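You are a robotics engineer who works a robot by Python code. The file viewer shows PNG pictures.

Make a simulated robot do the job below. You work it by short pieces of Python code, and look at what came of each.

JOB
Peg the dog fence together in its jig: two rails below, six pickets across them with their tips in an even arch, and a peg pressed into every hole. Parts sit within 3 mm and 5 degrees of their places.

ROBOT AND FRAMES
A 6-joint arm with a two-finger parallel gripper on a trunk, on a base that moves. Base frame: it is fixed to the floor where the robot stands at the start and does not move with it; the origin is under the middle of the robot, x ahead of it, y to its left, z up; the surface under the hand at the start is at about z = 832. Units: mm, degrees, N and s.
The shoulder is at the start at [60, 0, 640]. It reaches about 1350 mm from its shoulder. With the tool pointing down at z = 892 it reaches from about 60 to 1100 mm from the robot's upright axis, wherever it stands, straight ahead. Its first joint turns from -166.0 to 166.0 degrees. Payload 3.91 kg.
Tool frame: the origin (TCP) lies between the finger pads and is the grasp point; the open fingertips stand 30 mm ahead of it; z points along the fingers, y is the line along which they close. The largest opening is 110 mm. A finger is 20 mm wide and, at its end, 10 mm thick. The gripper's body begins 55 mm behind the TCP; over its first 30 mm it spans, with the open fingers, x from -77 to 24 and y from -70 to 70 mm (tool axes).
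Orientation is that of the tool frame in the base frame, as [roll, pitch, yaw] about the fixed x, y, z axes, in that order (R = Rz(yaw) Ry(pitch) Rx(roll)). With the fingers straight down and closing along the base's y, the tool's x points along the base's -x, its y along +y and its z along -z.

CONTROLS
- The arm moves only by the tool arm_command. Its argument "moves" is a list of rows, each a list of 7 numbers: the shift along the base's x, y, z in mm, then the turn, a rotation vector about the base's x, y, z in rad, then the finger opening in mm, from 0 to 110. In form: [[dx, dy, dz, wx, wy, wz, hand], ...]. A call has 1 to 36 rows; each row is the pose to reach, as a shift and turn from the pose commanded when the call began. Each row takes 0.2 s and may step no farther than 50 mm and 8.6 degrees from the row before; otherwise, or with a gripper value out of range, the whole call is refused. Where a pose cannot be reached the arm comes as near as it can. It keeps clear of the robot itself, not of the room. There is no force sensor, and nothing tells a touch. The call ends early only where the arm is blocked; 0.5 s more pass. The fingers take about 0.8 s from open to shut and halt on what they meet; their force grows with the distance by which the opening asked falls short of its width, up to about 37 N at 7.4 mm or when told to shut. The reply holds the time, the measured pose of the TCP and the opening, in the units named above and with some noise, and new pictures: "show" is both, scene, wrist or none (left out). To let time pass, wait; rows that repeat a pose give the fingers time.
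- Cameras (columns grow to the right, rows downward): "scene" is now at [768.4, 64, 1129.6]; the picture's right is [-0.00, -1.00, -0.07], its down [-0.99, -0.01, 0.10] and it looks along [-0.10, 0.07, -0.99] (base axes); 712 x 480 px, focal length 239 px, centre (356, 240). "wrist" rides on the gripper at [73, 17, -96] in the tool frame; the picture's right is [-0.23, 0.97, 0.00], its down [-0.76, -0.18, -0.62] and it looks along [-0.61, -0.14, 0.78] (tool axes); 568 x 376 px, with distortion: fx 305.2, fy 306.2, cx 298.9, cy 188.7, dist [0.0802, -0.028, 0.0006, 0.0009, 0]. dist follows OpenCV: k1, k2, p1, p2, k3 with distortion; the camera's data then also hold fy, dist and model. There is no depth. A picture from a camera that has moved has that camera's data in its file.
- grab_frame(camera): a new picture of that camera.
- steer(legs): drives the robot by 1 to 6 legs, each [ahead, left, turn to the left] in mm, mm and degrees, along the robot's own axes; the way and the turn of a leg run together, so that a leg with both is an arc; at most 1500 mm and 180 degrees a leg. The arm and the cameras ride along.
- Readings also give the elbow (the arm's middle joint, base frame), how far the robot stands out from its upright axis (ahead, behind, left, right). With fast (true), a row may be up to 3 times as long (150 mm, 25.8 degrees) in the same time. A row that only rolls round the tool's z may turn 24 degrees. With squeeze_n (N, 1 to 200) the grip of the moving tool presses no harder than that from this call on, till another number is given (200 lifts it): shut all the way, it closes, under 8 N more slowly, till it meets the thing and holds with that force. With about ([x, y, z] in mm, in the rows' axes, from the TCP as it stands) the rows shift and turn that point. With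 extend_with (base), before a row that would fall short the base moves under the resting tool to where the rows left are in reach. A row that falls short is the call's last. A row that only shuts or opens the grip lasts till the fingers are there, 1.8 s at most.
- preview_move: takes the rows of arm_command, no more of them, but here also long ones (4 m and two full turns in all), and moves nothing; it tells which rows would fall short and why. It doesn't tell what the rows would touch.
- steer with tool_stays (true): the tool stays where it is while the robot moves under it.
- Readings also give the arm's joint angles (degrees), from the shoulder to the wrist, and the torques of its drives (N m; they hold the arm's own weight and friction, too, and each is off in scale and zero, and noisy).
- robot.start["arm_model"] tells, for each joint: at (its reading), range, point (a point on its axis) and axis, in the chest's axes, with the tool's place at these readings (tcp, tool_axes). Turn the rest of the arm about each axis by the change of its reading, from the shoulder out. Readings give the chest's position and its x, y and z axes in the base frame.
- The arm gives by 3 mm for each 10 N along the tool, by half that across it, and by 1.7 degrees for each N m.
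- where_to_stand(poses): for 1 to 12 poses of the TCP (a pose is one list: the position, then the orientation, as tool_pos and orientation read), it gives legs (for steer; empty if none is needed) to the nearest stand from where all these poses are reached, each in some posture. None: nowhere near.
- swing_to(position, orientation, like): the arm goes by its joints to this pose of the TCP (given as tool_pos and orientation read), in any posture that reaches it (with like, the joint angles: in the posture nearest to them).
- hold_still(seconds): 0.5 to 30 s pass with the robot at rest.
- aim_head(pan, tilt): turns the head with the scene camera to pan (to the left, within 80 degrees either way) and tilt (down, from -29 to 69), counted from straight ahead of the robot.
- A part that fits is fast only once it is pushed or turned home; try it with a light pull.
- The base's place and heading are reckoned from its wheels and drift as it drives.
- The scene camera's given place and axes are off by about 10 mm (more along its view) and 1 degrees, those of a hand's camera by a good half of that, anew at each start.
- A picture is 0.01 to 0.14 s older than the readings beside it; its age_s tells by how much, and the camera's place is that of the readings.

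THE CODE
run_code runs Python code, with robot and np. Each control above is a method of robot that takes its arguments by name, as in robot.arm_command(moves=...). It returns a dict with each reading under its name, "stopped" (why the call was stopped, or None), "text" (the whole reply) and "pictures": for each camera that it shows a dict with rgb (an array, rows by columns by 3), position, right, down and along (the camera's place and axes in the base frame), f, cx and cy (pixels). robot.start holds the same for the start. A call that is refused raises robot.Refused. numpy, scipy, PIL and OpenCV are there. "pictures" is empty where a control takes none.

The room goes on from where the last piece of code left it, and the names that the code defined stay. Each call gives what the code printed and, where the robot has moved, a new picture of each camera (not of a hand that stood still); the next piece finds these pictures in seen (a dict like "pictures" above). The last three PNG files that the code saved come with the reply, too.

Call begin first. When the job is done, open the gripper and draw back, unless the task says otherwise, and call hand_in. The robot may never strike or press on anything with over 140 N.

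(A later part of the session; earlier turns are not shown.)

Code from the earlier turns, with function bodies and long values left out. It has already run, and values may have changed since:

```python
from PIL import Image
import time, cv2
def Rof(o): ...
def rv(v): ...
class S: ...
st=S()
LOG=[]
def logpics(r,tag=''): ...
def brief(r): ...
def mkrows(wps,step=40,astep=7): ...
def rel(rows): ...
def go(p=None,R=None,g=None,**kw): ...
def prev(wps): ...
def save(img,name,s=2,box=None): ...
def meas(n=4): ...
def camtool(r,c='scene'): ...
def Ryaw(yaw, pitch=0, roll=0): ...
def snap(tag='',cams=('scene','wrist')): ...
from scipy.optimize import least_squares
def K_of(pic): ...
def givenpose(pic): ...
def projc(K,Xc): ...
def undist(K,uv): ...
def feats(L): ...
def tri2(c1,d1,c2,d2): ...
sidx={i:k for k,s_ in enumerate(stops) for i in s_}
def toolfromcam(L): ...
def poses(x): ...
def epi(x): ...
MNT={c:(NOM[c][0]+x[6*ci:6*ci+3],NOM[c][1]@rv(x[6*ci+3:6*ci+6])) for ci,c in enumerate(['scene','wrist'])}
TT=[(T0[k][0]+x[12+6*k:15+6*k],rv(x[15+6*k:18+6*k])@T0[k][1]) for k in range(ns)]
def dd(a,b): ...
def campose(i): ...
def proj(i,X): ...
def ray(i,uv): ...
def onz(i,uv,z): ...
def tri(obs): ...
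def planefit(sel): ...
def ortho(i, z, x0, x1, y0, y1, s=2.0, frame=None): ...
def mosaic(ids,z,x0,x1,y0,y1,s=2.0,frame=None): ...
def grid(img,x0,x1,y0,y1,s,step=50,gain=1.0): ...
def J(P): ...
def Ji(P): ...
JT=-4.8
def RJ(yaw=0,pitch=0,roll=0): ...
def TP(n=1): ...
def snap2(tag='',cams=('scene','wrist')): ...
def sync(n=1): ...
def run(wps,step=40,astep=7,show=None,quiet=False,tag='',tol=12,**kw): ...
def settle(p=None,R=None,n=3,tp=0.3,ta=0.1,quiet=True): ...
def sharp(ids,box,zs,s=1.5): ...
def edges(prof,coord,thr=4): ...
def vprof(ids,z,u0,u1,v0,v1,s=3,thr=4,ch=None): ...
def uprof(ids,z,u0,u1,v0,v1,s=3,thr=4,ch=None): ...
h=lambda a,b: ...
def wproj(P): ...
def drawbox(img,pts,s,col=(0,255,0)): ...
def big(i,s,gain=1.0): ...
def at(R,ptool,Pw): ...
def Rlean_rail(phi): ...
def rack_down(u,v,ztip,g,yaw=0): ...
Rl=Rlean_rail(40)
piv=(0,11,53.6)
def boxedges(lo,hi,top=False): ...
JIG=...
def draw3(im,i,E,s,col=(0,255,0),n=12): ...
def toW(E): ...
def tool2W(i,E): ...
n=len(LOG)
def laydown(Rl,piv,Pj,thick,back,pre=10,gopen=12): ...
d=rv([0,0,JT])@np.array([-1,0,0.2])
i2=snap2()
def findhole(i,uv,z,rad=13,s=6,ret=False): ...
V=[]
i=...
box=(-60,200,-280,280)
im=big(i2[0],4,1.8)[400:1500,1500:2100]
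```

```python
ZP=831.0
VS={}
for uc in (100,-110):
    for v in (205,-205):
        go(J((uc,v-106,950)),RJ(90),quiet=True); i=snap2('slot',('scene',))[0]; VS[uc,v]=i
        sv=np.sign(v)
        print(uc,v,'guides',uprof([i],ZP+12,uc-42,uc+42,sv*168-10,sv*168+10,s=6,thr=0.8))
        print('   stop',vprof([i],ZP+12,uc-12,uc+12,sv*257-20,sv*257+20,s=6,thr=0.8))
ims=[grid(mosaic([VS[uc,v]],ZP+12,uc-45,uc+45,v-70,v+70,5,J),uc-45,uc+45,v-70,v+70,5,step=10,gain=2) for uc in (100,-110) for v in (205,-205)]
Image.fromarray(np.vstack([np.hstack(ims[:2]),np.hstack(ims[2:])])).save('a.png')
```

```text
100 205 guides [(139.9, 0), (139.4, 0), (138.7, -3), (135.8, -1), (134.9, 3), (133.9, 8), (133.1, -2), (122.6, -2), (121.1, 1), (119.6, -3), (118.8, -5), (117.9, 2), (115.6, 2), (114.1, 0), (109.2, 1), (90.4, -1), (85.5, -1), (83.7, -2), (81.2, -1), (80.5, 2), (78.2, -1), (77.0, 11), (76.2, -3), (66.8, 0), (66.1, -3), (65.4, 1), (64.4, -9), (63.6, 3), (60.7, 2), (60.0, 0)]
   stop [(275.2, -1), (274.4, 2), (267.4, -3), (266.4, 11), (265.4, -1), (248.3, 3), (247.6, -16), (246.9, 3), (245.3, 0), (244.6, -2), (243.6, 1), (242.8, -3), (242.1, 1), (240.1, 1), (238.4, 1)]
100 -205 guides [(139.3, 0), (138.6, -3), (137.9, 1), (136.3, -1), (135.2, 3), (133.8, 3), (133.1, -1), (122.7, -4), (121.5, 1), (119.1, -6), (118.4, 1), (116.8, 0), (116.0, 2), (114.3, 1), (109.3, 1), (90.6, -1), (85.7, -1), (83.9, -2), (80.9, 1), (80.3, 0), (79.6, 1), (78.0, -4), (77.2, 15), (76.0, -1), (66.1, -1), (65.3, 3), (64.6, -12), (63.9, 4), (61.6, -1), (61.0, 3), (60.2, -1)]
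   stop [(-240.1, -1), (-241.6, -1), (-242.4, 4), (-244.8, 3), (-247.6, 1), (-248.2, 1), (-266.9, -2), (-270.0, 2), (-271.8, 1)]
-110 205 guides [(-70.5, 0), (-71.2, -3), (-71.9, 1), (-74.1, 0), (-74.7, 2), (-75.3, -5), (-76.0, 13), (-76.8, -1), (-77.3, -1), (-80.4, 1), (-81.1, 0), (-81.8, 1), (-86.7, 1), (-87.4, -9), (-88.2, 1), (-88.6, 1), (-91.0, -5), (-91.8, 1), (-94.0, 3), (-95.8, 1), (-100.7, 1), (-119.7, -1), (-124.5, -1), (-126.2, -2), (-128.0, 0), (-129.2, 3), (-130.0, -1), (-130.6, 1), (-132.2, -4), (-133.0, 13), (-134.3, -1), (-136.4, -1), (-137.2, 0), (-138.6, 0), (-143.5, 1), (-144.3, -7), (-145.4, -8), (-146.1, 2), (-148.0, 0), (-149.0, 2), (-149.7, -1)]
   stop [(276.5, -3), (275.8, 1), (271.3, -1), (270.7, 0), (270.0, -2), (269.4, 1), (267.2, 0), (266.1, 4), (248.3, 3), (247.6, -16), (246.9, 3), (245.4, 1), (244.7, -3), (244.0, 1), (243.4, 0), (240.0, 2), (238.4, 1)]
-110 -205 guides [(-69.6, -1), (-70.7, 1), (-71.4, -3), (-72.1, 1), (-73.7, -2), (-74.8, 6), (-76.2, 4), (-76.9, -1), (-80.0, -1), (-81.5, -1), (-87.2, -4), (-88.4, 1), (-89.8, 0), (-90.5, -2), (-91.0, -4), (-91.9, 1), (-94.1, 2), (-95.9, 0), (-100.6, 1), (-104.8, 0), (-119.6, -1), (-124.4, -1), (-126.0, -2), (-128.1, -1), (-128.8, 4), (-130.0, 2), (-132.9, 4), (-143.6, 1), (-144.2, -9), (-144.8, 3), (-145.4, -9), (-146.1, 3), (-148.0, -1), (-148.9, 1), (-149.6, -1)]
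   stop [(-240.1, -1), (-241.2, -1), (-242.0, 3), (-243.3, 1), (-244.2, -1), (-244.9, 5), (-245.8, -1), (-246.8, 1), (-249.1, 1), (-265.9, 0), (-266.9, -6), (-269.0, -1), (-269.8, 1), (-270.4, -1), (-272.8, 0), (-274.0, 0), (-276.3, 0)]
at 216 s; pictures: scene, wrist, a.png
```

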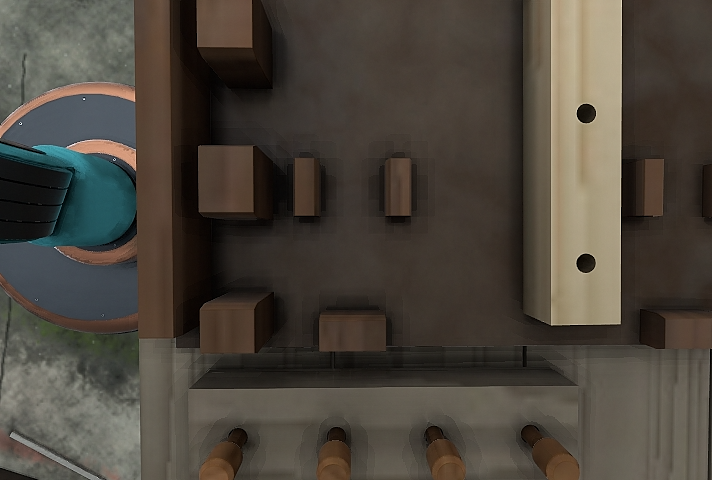

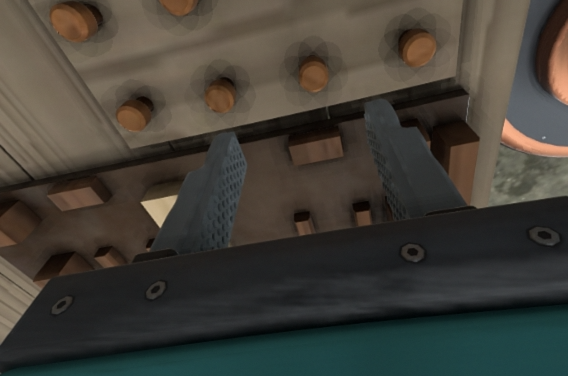

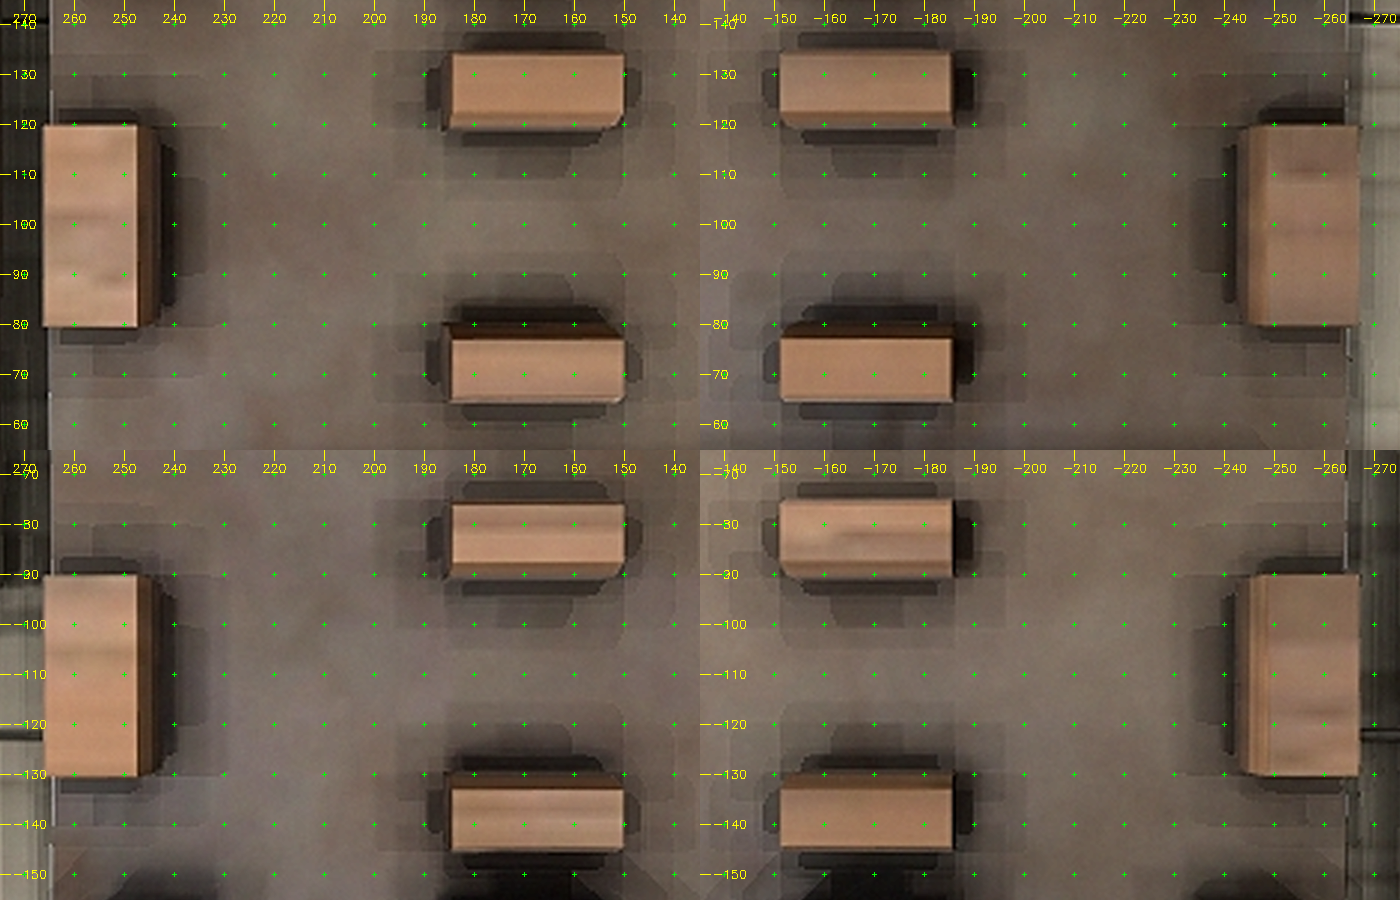

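```python
def grab_flat(u,v,yaw,ztip,g,hover=40,lift=45):
    R=RJ(yaw); P=J((u,v,ztip+30))
    run([(P+[0,0,hover],R,g,25)],quiet=True); settle(P+[0,0,hover],R,n=1,quiet=False)
    go(P,R,g,step=12,quiet=True); settle(P,R,n=1,tp=0.7,ta=0.25,quiet=False)
    r=go(g=0,quiet=True); p,R2=TP(); print('gap',r['finger_gap'],'grip at',Ji(p))
    run([(st.p+[0,0,8],None,0,4),(st.p+[0,0,lift],None,0,12)],quiet=True)
    return p,R2
go(J((19.7,-3,950)),RJ(90.56),56,quiet=True)
gp=grab_flat(19.74,-3.0,90.56,836,56)
i=snap2('hold')
def toolpt(i,uv,zt):
    m=MNT[LOG[i]['cam']]; d=undist(K_of(LOG[i]['pic']),uv)@m[1].T; return m[0]+d*((zt-m[0][2])/d[:,2])[:,None]
def holes_in_hand(ids,zt,xs):
    out=[]
    for i in ids:
        p,R=LOG[i]['true']
        for x_ in xs:
            W=p+R@np.array([x_,0,zt]); h_=findhole(i,Ji(W)[:2],W[2],rad=9)
            if h_ is not None and h_[3]<0.2 and 9.5<h_[2]<12.5:
                q=R.T@(J((h_[0],h_[1],W[2]))-p); out.append((x_,q[0],q[1],h_[2])); print(LOG[i]['cam'],x_,q,h_[2:])
    return np.array(out)
zt=gp[0][2]-(ZP+22); H=holes_in_hand(i,zt,[-126,-42,42])
print('expected',[gp[1].T@(J((19.74-0.00974*s_,-3+s_,ZP+22))-gp[0]) for s_ in (126,42,-42)])
```

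```text
settled 1 [-0.39  0.63 -0.25] [-0.29 -0.21  0.15]
settled 1 [ 0.59 -0.09  0.4 ] [ 0.2   0.4  -0.35]
gap 39.5 grip at [ 20.08  -2.77 866.32]
scene -126 [-125.67    0.45   13.32] [10.76  0.06]
wrist 42 [40.07 -0.36 13.32] [10.8   0.07]
expected [array([-125.74,    1.01,   13.68]), array([-41.73,   0.52,  13.44]), array([42.27,  0.02, 13.2 ])]
at 229 s; pictures: scene, wrist
```

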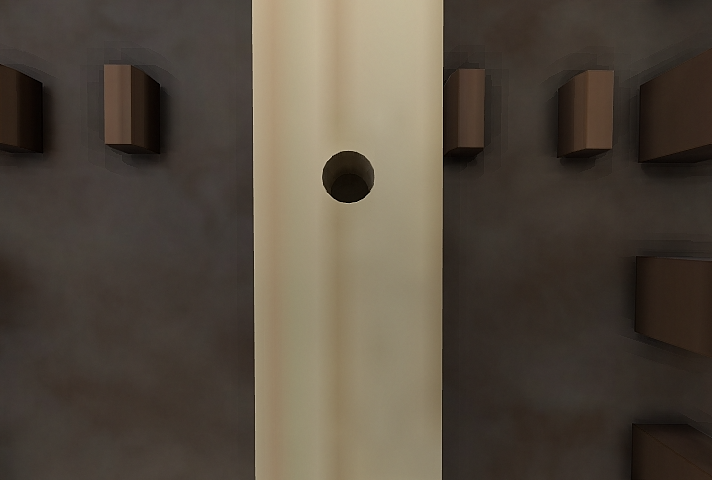

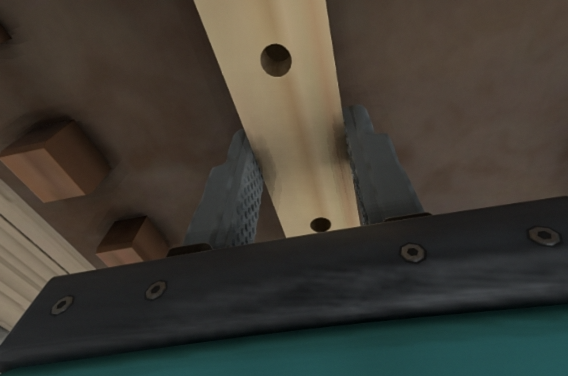

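```python
for k in (92,93,94,95,96,97):
    print(k,LOG[k]['cam'],Ji(LOG[k]['true'][0]))
    for v in (210,126,42,-42,-126,-210):
        h_=findhole(k,(20,v-3),853.0,rad=10)
        if h_ is not None and h_[3]<0.25: print('   ',v,h_,proj(k,J((h_[0],h_[1],853))))
k=i[1]; im=big(k,2.5,1.6); draw3(im,k,toW(JIG),2.5); Image.fromarray(im).save('a.png')
k=95; im=big(k,2.5,1.6); draw3(im,k,toW(JIG),2.5); Image.fromarray(im).save('b.png')
k=27; LOG[k]['true']=TT[sidx[k]]; im=big(k,2.5,1.6); draw3(im,k,toW(JIG),2.5); Image.fromarray(im).save('c.png')
```

```text
92 scene [  19.33 -229.38  958.5 ]
    -42 [ 20.13 -45.05  10.89   0.07] [352.03 116.73]
    -126 [  20.98 -129.09   10.83    0.06] [353.61 258.23]
    -210 [  21.78 -213.05   10.86    0.06] [355.09 397.33]
93 wrist [  19.33 -229.38  958.5 ]
    -126 [  21.21 -126.76   10.43    0.08] [325.18 194.97]
    -210 [  21.99 -210.95   10.7     0.06] [302.98 106.18]
94 scene [  21.13 -110.82  958.44]
    126 [ 18.54 122.99  10.92   0.06] [346.22  31.97]
    42 [19.3  39.01 10.89  0.06] [347.69 174.95]
    -42 [ 20.15 -44.96  10.88   0.07] [349.29 315.54]
    -126 [  20.96 -128.89   10.82    0.07] [350.79 453.75]
95 wrist [  21.13 -110.82  958.44]
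    -42 [ 20.41 -42.73  10.59   0.07] [320.73 162.53]
    -126 [  21.14 -126.91   10.77    0.07] [294.99  54.25]
96 scene [ 19.32   8.53 957.2 ]
    210 [ 17.68 206.95  10.89   0.07] [347.81  91.05]
    126 [ 18.52 123.    10.69   0.09] [349.43 234.33]
    42 [19.29 39.   10.87  0.07] [350.91 375.22]
97 wrist [ 19.32   8.53 957.2 ]
    126 [ 18.75 125.26  10.47   0.07] [330.79 207.28]
    42 [19.49 41.06 10.67  0.05] [310.63 124.25]
at 229 s; pictures: a.png, b.png, c.png
```

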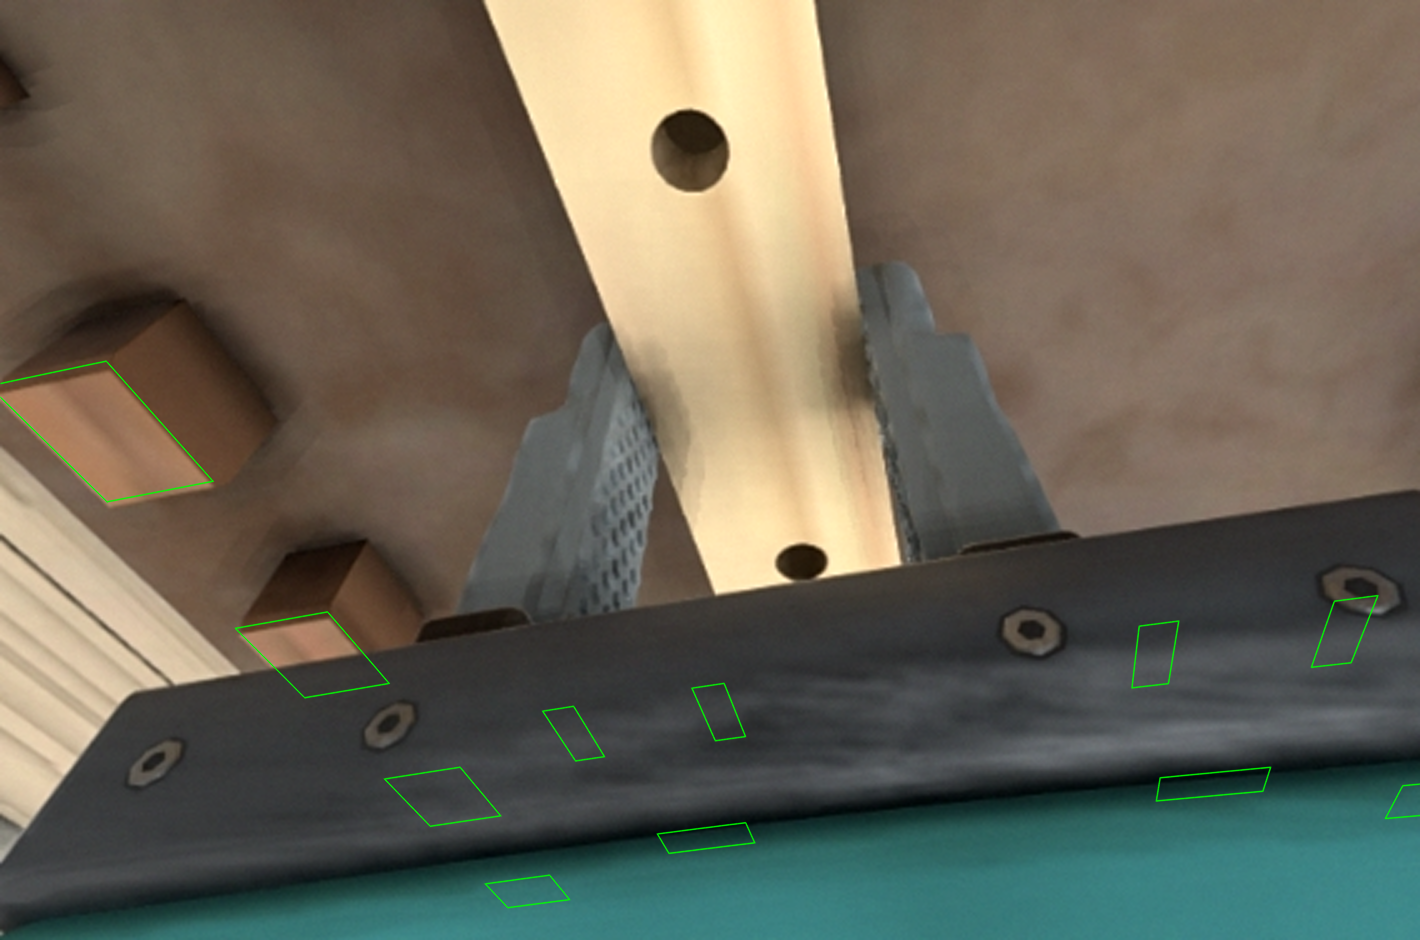

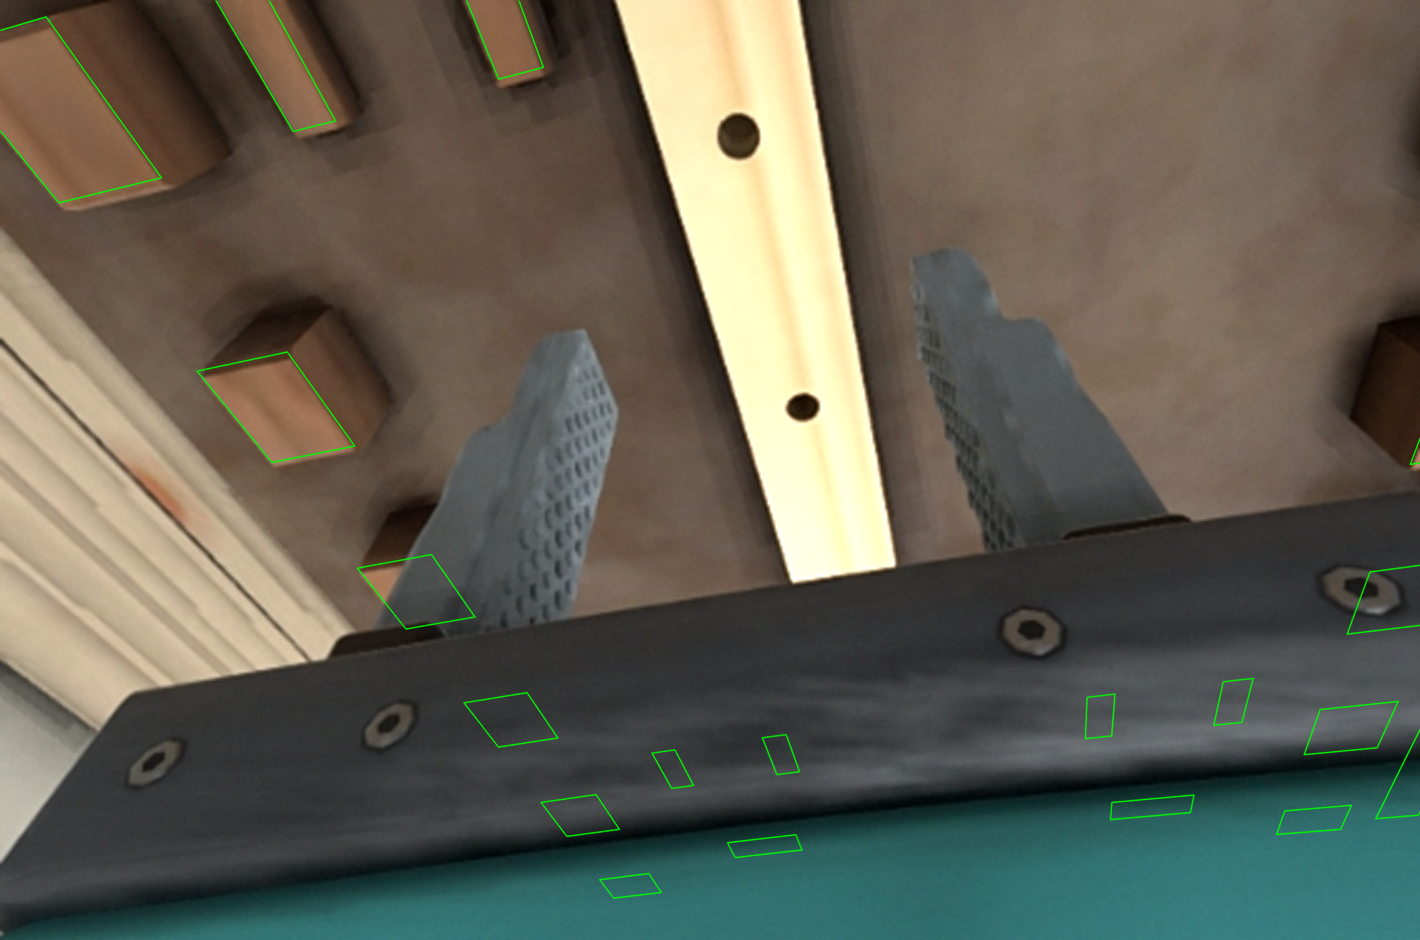

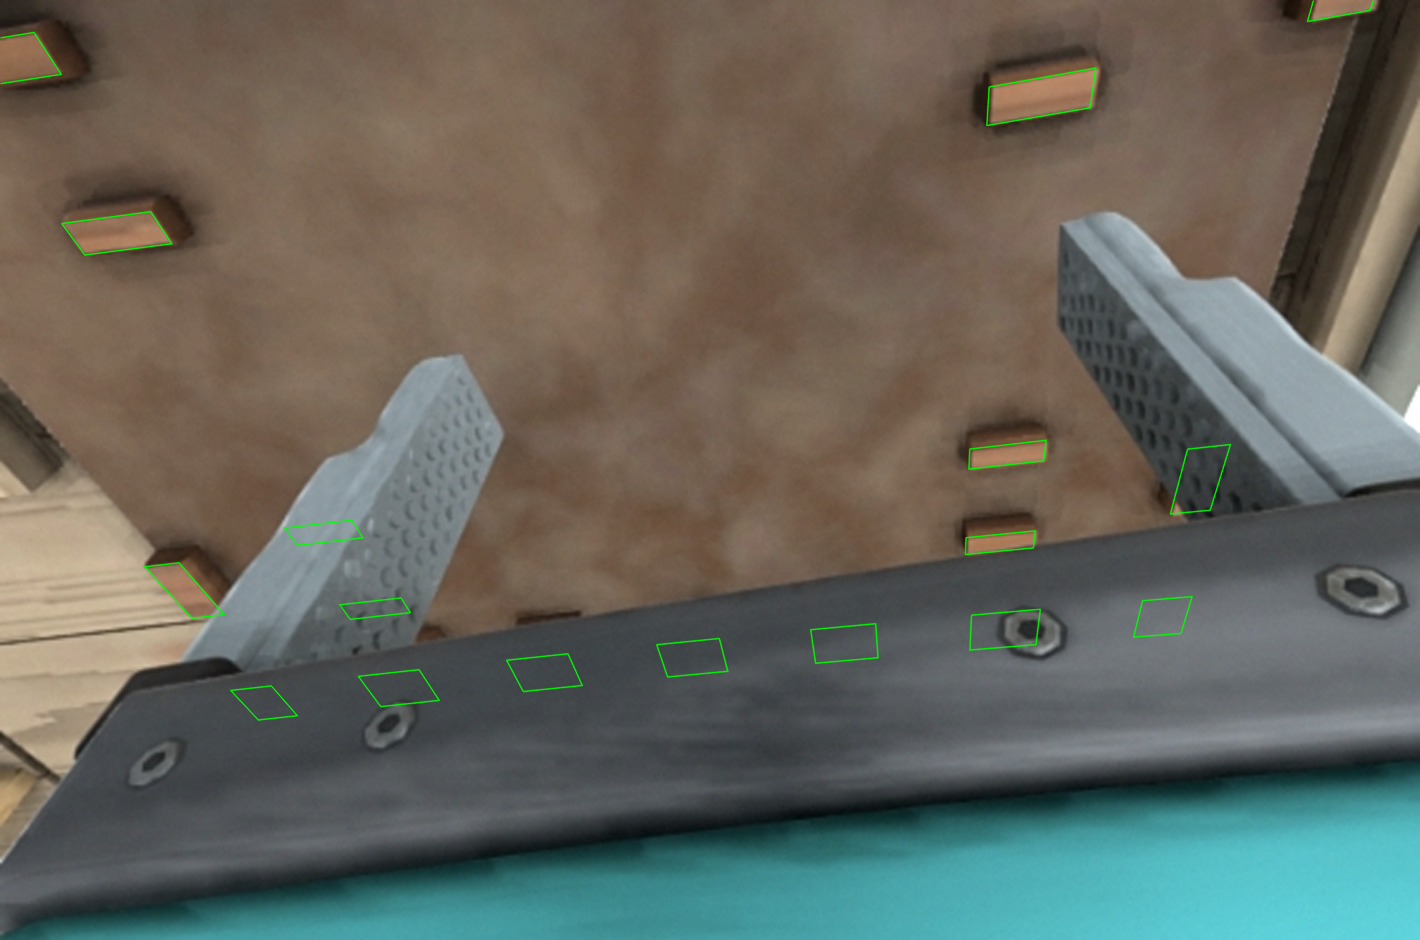

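```python
def place_flat(u,v,yaw,ptool,ang,zbottom,hover=15,press=0.0):
    # ptool: point of the part's underside in the tool frame that must go to (u,v,zbottom); ang: in-hand turn (deg, about up)
    R=RJ(yaw-ang); P=at(R,ptool,J((u,v,zbottom)))
    run([(np.r_[P[:2],max(st.p[2],P[2]+hover)],R,0,15)],astep=4,quiet=True)
    go(P+[0,0,hover],R,step=10,quiet=True); settle(P+[0,0,hover],R,n=3,tp=0.45,ta=0.15,quiet=False)
    go(P+[0,0,-press],R,step=2.5,quiet=True); p,R2=TP(); print('down',dd((p,R2),(P,R)),st.last['joint torques'])
    return P,R
# in-hand: head-side end lies toward tool +y => turned left (positive) seen from above
P,R=place_flat(99.8,-0.35,90,(0.33,-0.15,zt+22),0.3,ZP)
i=snap2('placed')
print([findhole(i[0],(99.8,125.65),ZP+22,rad=9)])
```

```text
settled 3 [ 0.34  0.39 -0.91] [-0.37 -0.12 -0.17]
down [0.4  0.23 0.73 0.25 0.   0.  ] [-3.76, -36.62, -1.87, -20.87, 0.53, -0.3, -0.3]
[array([100.26, 126.31,  11.08,   0.06])]
at 239 s; pictures: scene, wrist
```

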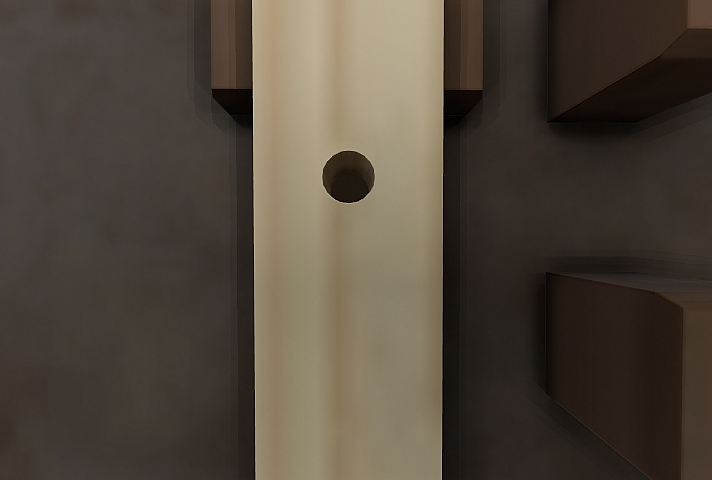

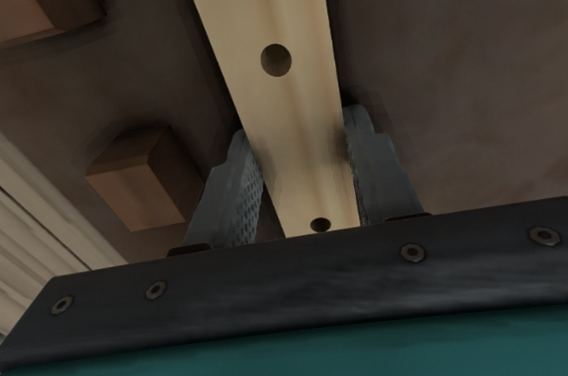

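```python
go(st.p+[0,0,-1],quiet=True); go(g=54,quiet=True); run([(st.p+[0,0,90],None,None,20)],quiet=True)
def survey_rail(uc,vs=(-230,10),yaw=90,rad=10,z=None):
    out={}
    for v in vs:
        go(J((uc,v,955)),RJ(yaw),quiet=True); k=snap2('rail',('scene',))[0]
        for vv in (210,126,42,-42,-126,-210):
            h_=findhole(k,(uc,vv),ZP+22 if z is None else z,rad=rad)
            if h_ is not None and h_[3]<0.2: out.setdefault(vv,[]).append(h_[:3])
    for vv in out: print(vv,np.array(out[vv]).round(2).tolist())
    return {vv:np.mean(out[vv],0) for vv in out}
RAILF=survey_rail(100,(-230,-110,10))
```

```text
-42 [[100.06, -41.76, 10.88], [100.1, -41.69, 10.87]]
-126 [[100.05, -125.75, 10.8], [100.08, -125.58, 10.83]]
-210 [[100.02, -209.65, 10.82]]
126 [[100.11, 126.16, 10.8], [100.02, 126.28, 10.79]]
42 [[100.07, 42.25, 10.83], [100.0, 42.28, 10.9]]
210 [[99.99, 210.3, 10.87]]
at 251 s; pictures: scene, wrist
```

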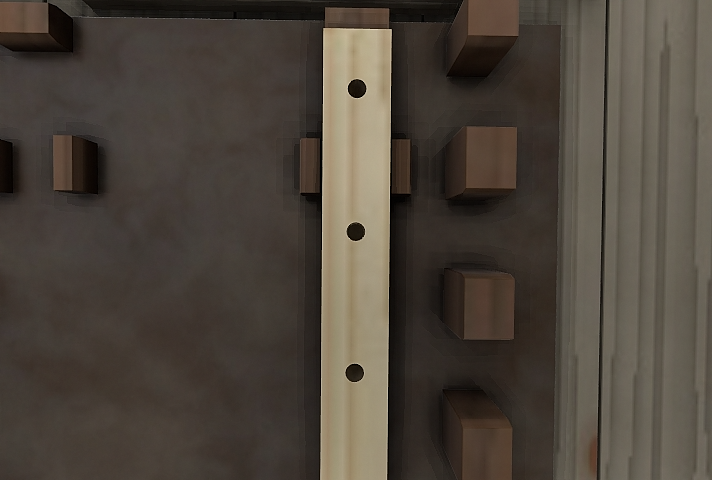

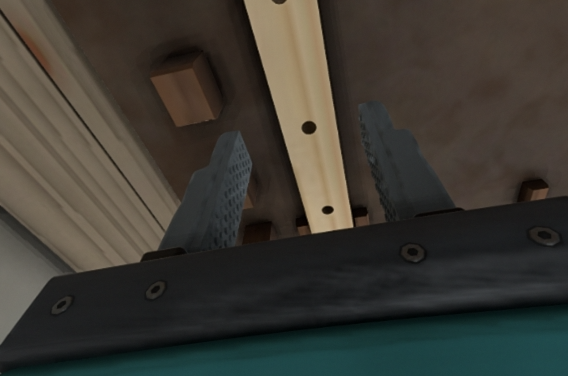

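```python
def rack_pick(u,v,ztip,g,yaw=0,lift=85):
    run([(np.r_[st.p[:2],max(st.p[2],950)],None,None),(J((20,120,955)),RJ(yaw),g),(J((u,v,950)),RJ(yaw),g)],step=35,quiet=True)
    rack_down(u,v,ztip,g,yaw)
    r=go(g=0,quiet=True); p,R=TP(); print('gap',r['finger_gap'],'grip at',Ji(p))
    run([(st.p+[0,0,15],None,0,5),(st.p+[0,0,lift],None,0,18)],quiet=True)
    return p,R
gp=rack_pick(40,476.3,850,32)
i=snap2()
```

```text
settled 2 [ 0.12 -0.56  0.04] [ 0.02  0.37 -0.27]
settled 1 [0.41 0.52 0.25] [-0.13 -0.03  0.23]
gap 21.5 grip at [ 40.19 476.54 880.41]
at 267 s; pictures: scene, wrist
```

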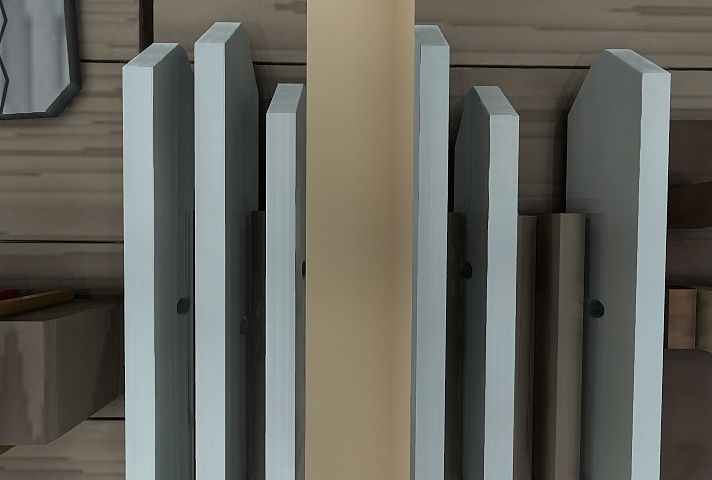

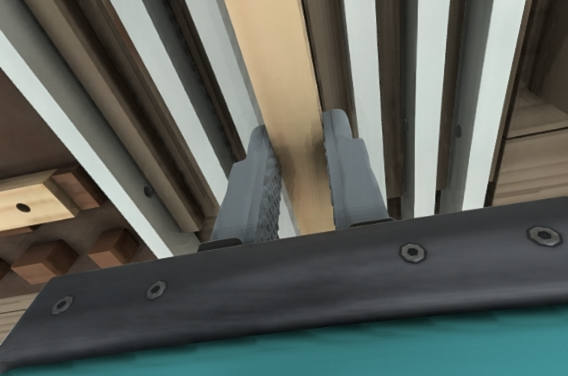

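```python
Rl=Rlean_rail(40); piv=(0,11,gp[0][2]-827.3)
run([(J((20,40,970)),RJ(),0,25)],quiet=True)
run([(J((20,0,970)),RJ(90),0,25)],astep=5,quiet=True)
run([(at(Rl,piv,J((35,0,885))),Rl,0,20)],astep=5,quiet=True)
p2=laydown(Rl,piv,(35,0,831.9),22,None)
d=rv([0,0,JT])@np.array([-1,0,0.2])
run([(st.p+d*30,None,None,3)],quiet=True)
run([(st.p+[-10,0,50],None,None,25),(J((0,0,955)),RJ(90),56,25)],astep=6,quiet=True)
Hh=survey_rail(15,(-230,10),rad=13)
```

```text
settled 1 [ 0.13  0.05 -0.26] [ 0.28 -0.25  0.16]
down [ 0.33  0.34  1.19 -0.18 -0.07 -0.38]
-42 [[13.66, -44.68, 10.87]]
-126 [[13.18, -128.65, 10.78]]
-210 [[12.7, -212.53, 10.82]]
210 [[15.07, 207.26, 10.85]]
126 [[14.59, 123.29, 10.83]]
42 [[14.09, 39.35, 10.85]]
at 296 s; pictures: scene, wrist
```

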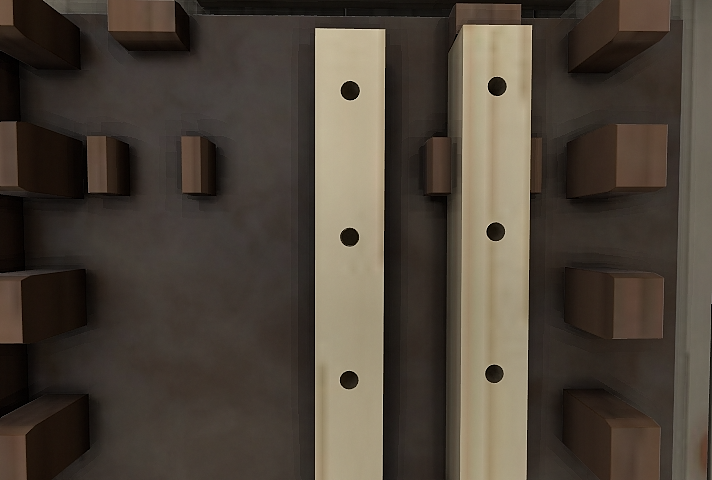

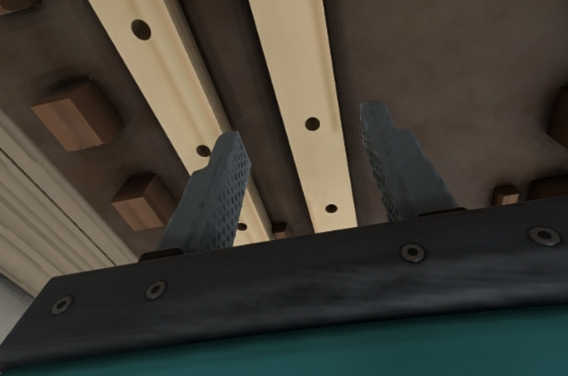

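```python
def edges_in_hand(i,zt,xs,w,thr=1.5):
    # edges of the held part (tool y) at several tool x, from the head camera
    m=MNT[LOG[i]['cam']]; K=K_of(LOG[i]['pic']); g=LOG[i]['pic']['rgb'].astype(np.float32).mean(2); out=[]
    for x_ in xs:
        e=[]
        for sg in (1,-1):
            ys=sg*w/2+np.arange(-3,3,0.1); X,Y=np.meshgrid(x_+np.arange(-6,6,0.5),ys,indexing='ij')
            uv=projc(K,(np.stack([X,Y,X*0+zt],-1)-m[0])@m[1]).astype(np.float32)
            pr=cv2.remap(g,uv[...,0],uv[...,1],cv2.INTER_LINEAR).mean(0); gr=-sg*np.gradient(cv2.GaussianBlur(pr[None],(0,0),1.5)[0]); e.append(ys[np.argmax(gr)])
        out.append((x_,(e[0]+e[1])/2,e[0]-e[1]))
    return np.array(out)
go(J((13.9,-2.7,950)),RJ(89.68),56,quiet=True)
gp=grab_flat(13.88,-2.66,89.68,836,56)
i=snap2('hold'); zt=gp[0][2]-(ZP+22); H=holes_in_hand(i,zt,[-126,-42,42])
E=edges_in_hand(i[0],zt,[-145,-125,-105,-85,-65],40); print(E); co=np.polyfit(E[:,0],E[:,1],1); print(co,np.degrees(co[0]))
```

```text
settled 1 [0.34 0.69 0.63] [-0.21  0.02 -0.  ]
settled 1 [ 0.53 -0.3  -0.27] [ 0.26  0.03 -0.01]
gap 39.4 grip at [ 13.82  -2.12 866.  ]
scene -126 [-126.02   -0.24   13.01] [10.89  0.05]
wrist 42 [39.9 -0.2 13. ] [10.81  0.05]
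[[-145.     -0.25   40.1 ]
 [-125.     -0.25   40.1 ]
 [-105.     -0.25   40.1 ]
 [ -85.     -0.25   40.1 ]
 [ -65.     -0.3    40.  ]]
[-0.   -0.31] -0.028647889756541572
at 307 s; pictures: scene, wrist
```

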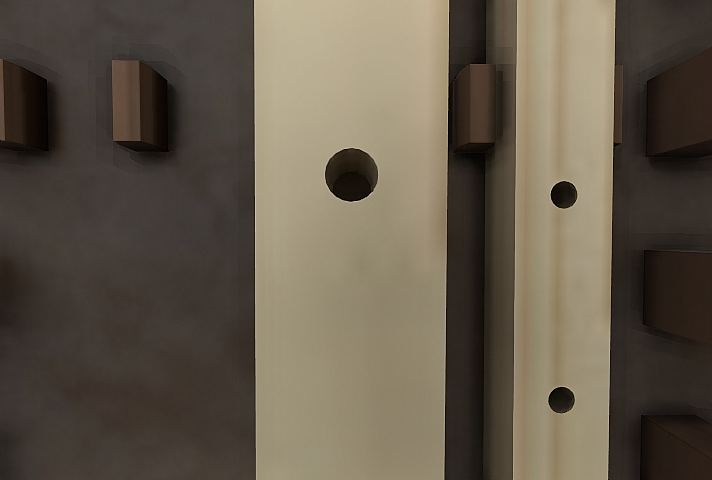

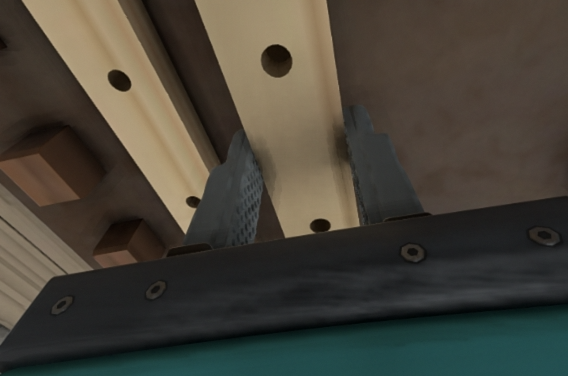

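```python
R=RJ(90-0.03); P=at(R,(-0.02,-0.3,zt+22),J((-110.0,0.0,ZP)))
run([(np.r_[P[:2],st.p[2]],R,0,15)],quiet=True); go(P+[0,0,17],R,step=10,quiet=True)
for k in range(6):
    sync(); print('corr',dd((st.p,st.R),(P+[0,0,17],R))); go(P+[0,0,17],R,quiet=True)
for k in range(5):
    print('zero',dd(TP(),(P+[0,0,17],R))); robot.arm_command(moves=[[0,0,0,0,0,0,0]])
for k in range(3):
    print('hold',dd(TP(),(P+[0,0,17],R)))
```

```text
corr [-0.65  0.04  1.09 -0.05 -0.25 -0.31]
corr [ 0.36  0.54  0.29 -0.57 -0.15  0.19]
corr [ 0.35 -0.46 -0.12  0.36  0.31  0.19]
corr [-0.9   0.17  0.08 -0.2  -0.1  -0.3 ]
corr [-0.08  0.2  -0.62  0.28 -0.08  0.19]
corr [ 0.89 -0.32  0.59 -0.24  0.01  0.19]
zero [-0.27 -0.14 -0.12  0.23  0.03 -0.31]
zero [-0.27 -0.14 -0.12  0.23  0.03 -0.31]
zero [-0.27 -0.14 -0.12  0.23  0.03 -0.31]
zero [-0.27 -0.14 -0.11  0.23  0.03 -0.31]
zero [-0.27 -0.14 -0.11  0.23  0.03 -0.31]
hold [-0.27 -0.14 -0.11  0.23  0.03 -0.31]
hold [-0.27 -0.14 -0.11  0.23  0.03 -0.31]
hold [-0.27 -0.14 -0.12  0.23  0.03 -0.31]
at 322 s; pictures: scene, wrist
```

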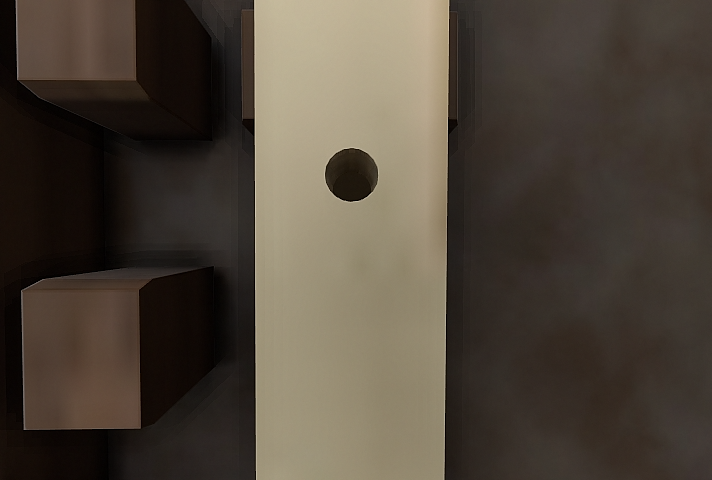

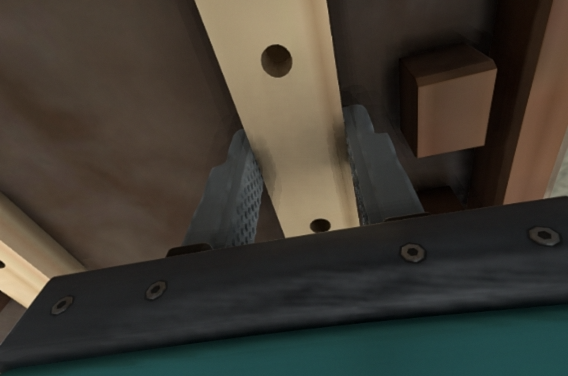

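```python
p0,Rr=TP()
def raw(d,w=(0,0,0)):
    r=robot.arm_command(moves=[[*map(float,d),*map(float,np.radians(w)),float(st.g)]]); st.p=st.p+np.array(d,float); st.R=rv(w)@st.R; return r
acc=np.zeros(6)
for d in [(0.3,0,0,0,0,0)]*6+[(-0.3,0,0,0,0,0)]*6+[(0,0,0,0,0,0.1)]*7+[(0,0,0,0,0,-0.1)]*7:
    r=raw(d[:3],d[3:]); acc+=d; print(acc,dd(TP(),(p0,Rr)),r['joint angles'])
```

```text
[0.3 0.  0.  0.  0.  0. ] [-0.   -0.    0.01 -0.    0.    0.  ] [-8.5, -3.9, 0.0, 113.9, 0.2, 69.8, -76.4]
[0.6 0.  0.  0.  0.  0. ] [-0.   -0.    0.01 -0.    0.    0.  ] [-8.5, -3.9, 0.0, 113.9, 0.2, 69.8, -76.4]
[0.9 0.  0.  0.  0.  0. ] [ 0.9  0.2 -0.8 -0.   0.   0. ] [-8.5, -3.7, 0.0, 113.9, 0.2, 69.7, -76.4]
[1.2 0.  0.  0.  0.  0. ] [ 0.9  0.2 -0.8 -0.   0.   0. ] [-8.5, -3.7, 0.0, 113.9, 0.2, 69.7, -76.4]
[1.5 0.  0.  0.  0.  0. ] [ 0.9  0.2 -0.8  0.   0.   0. ] [-8.5, -3.7, 0.0, 113.9, 0.2, 69.7, -76.4]
[1.8 0.  0.  0.  0.  0. ] [ 1.6 -0.2 -0.2  0.   0.   0. ] [-8.5, -3.7, 0.0, 113.8, 0.2, 69.7, -76.5]
[1.5 0.  0.  0.  0.  0. ] [ 1.6  -0.2  -0.29 -0.    0.    0.  ] [-8.5, -3.7, 0.0, 113.8, 0.2, 69.7, -76.4]
[1.2 0.  0.  0.  0.  0. ] [0.5 0.3 0.  0.  0.  0. ] [-8.6, -3.8, 0.0, 113.9, 0.2, 69.7, -76.4]
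[0.9 0.  0.  0.  0.  0. ] [ 0.5   0.2   0.01 -0.    0.    0.  ] [-8.6, -3.8, 0.0, 113.9, 0.2, 69.8, -76.4]
[0.6 0.  0.  0.  0.  0. ] [ 0.5   0.2   0.01 -0.    0.    0.  ] [-8.6, -3.8, 0.0, 113.9, 0.2, 69.8, -76.4]
[0.3 0.  0.  0.  0.  0. ] [ 0.5   0.2   0.01 -0.    0.    0.  ] [-8.6, -3.8, 0.0, 113.9, 0.2, 69.8, -76.4]
[-0.  0.  0.  0.  0.  0.] [0.5 0.2 0.  0.  0.  0. ] [-8.6, -3.8, 0.0, 113.9, 0.2, 69.8, -76.4]
[-0.   0.   0.   0.   0.   0.1] [-0.7 -0.3  0.2  0.   0.   0. ] [-8.5, -4.0, 0.0, 114.0, 0.2, 69.8, -76.4]
[-0.   0.   0.   0.   0.   0.2] [-0.7 -0.3  0.2  0.   0.   0. ] [-8.5, -3.9, 0.0, 114.0, 0.2, 69.8, -76.4]
[-0.   0.   0.   0.   0.   0.3] [ 0.03  0.21 -0.25 -0.02  0.06  0.5 ] [-8.5, -3.8, 0.0, 113.9, 0.2, 69.8, -76.9]
[-0.   0.   0.   0.   0.   0.4] [ 0.03  0.21 -0.25 -0.02  0.06  0.5 ] [-8.6, -3.8, 0.0, 113.9, 0.2, 69.8, -76.9]
[-0.   0.   0.   0.   0.   0.5] [-0.17 -0.59 -0.05 -0.02  0.06  0.5 ] [-8.5, -3.9, 0.0, 113.9, 0.2, 69.8, -77.0]
[-0.   0.   0.   0.   0.   0.6] [-0.17 -0.49 -0.05 -0.02  0.06  0.5 ] [-8.5, -3.9, 0.0, 113.9, 0.2, 69.8, -76.9]
[-0.   0.   0.   0.   0.   0.7] [-0.17 -0.59 -0.05 -0.02  0.06  0.5 ] [-8.5, -3.9, 0.0, 113.9, 0.2, 69.8, -76.9]
[-0.   0.   0.   0.   0.   0.6] [-0.27 -0.19 -0.75 -0.02  0.06  0.5 ] [-8.5, -3.8, 0.0, 114.0, 0.2, 69.7, -76.9]
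[-0.   0.   0.   0.   0.   0.5] [-0.27 -0.29 -0.75 -0.02  0.06  0.5 ] [-8.5, -3.8, 0.0, 114.0, 0.2, 69.7, -76.9]
[-0.   0.   0.   0.   0.   0.4] [-0.37  0.11 -0.45 -0.02  0.06  0.5 ] [-8.5, -3.8, 0.0, 114.0, 0.2, 69.7, -76.9]
[-0.   0.   0.   0.   0.   0.3] [-0.37  0.11 -0.55 -0.02  0.06  0.5 ] [-8.6, -3.9, 0.0, 114.0, 0.2, 69.8, -76.9]
[-0.   0.   0.   0.   0.   0.2] [-0.37  0.11 -0.55 -0.02  0.06  0.5 ] [-8.6, -3.8, 0.0, 114.0, 0.2, 69.8, -76.9]
[-0.   0.   0.   0.   0.   0.1] [-0.37  0.11 -0.55 -0.02  0.06  0.5 ] [-8.6, -3.8, 0.0, 114.0, 0.2, 69.8, -76.9]
[-0.  0.  0.  0.  0.  0.] [-0.44  0.38 -0.29 -0.05  0.12  0.01] [-8.6, -3.8, 0.0, 114.0, 0.2, 69.8, -76.4]
at 345 s; pictures: scene, wrist
```

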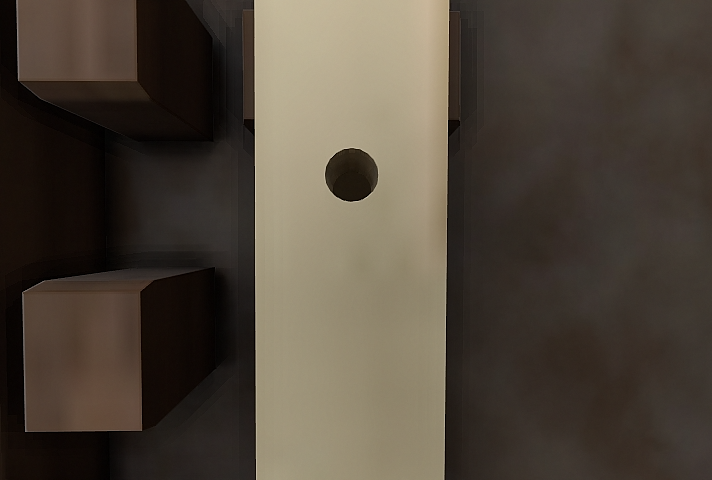

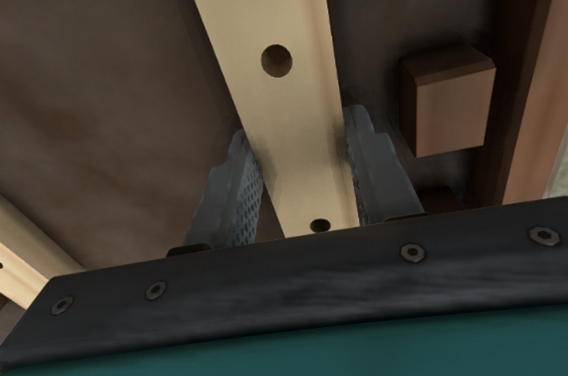

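```python
settle(P+[0,0,15],R,n=4,tp=0.6,ta=0.3,quiet=False)
go(P,R,step=2.5,quiet=True); p,R2=TP(); print('down',dd((p,R2),(P,R)),st.last['joint torques'])
i=snap2('placed'); print([findhole(i[0],(-110,126),ZP+22,rad=9)])
```

```text
settled 4 [0.44 0.01 0.18] [ 0.06 -0.11  0.19]
down [ 0.07 -0.56  0.42  0.04  0.39 -0.1 ] [-2.43, -20.04, -2.36, -20.76, 0.48, -0.31, -0.3]
[array([-109.75,  125.56,   11.  ,    0.05])]
at 353 s; pictures: scene, wrist
```

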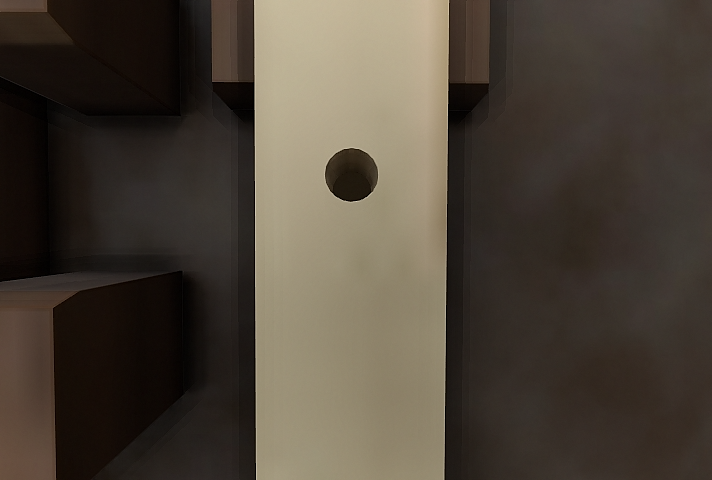

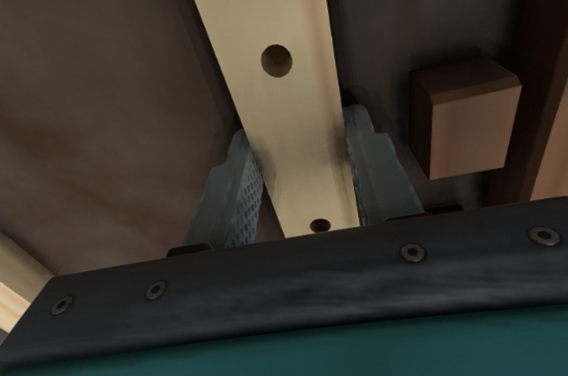

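```python
go(g=52,quiet=True); run([(st.p+[0,0,90],None,None,20)],quiet=True)
RAILN=survey_rail(-110,(10,-110,-230))
PV=[]
for p in [(-110,-230,950),(-110,-330,950)]:
    go(J(p),RJ(90),quiet=True); PV.append(snap2('peg')[0])
go(J((-150,-330,960)),RJ(0),quiet=True)
for p in [(-150,-330,945),(-260,-330,945),(-260,-400,945),(-150,-400,945),(-150,-280,945),(-260,-280,945)]:
    go(J(p),RJ(0),quiet=True); PV.append(snap2('peg')[0])
print(PV)
save(big(PV[1],1,1.5),'a.png',2.2); save(big(PV[3],1,1.5),'b.png',2.2)
```

```text
210 [[-109.89, 209.57, 10.86]]
126 [[-110.0, 125.62, 10.8]]
42 [[-110.22, 41.6, 10.9], [-110.2, 41.59, 10.87]]
-42 [[-110.33, -42.36, 10.81], [-110.36, -42.37, 10.88]]
-126 [[-110.53, -126.25, 10.84], [-110.53, -126.38, 10.76]]
-210 [[-110.73, -210.34, 10.9]]
[120, 122, 124, 126, 128, 130, 132, 134]
at 386 s; pictures: scene, wrist, a.png, b.png
```

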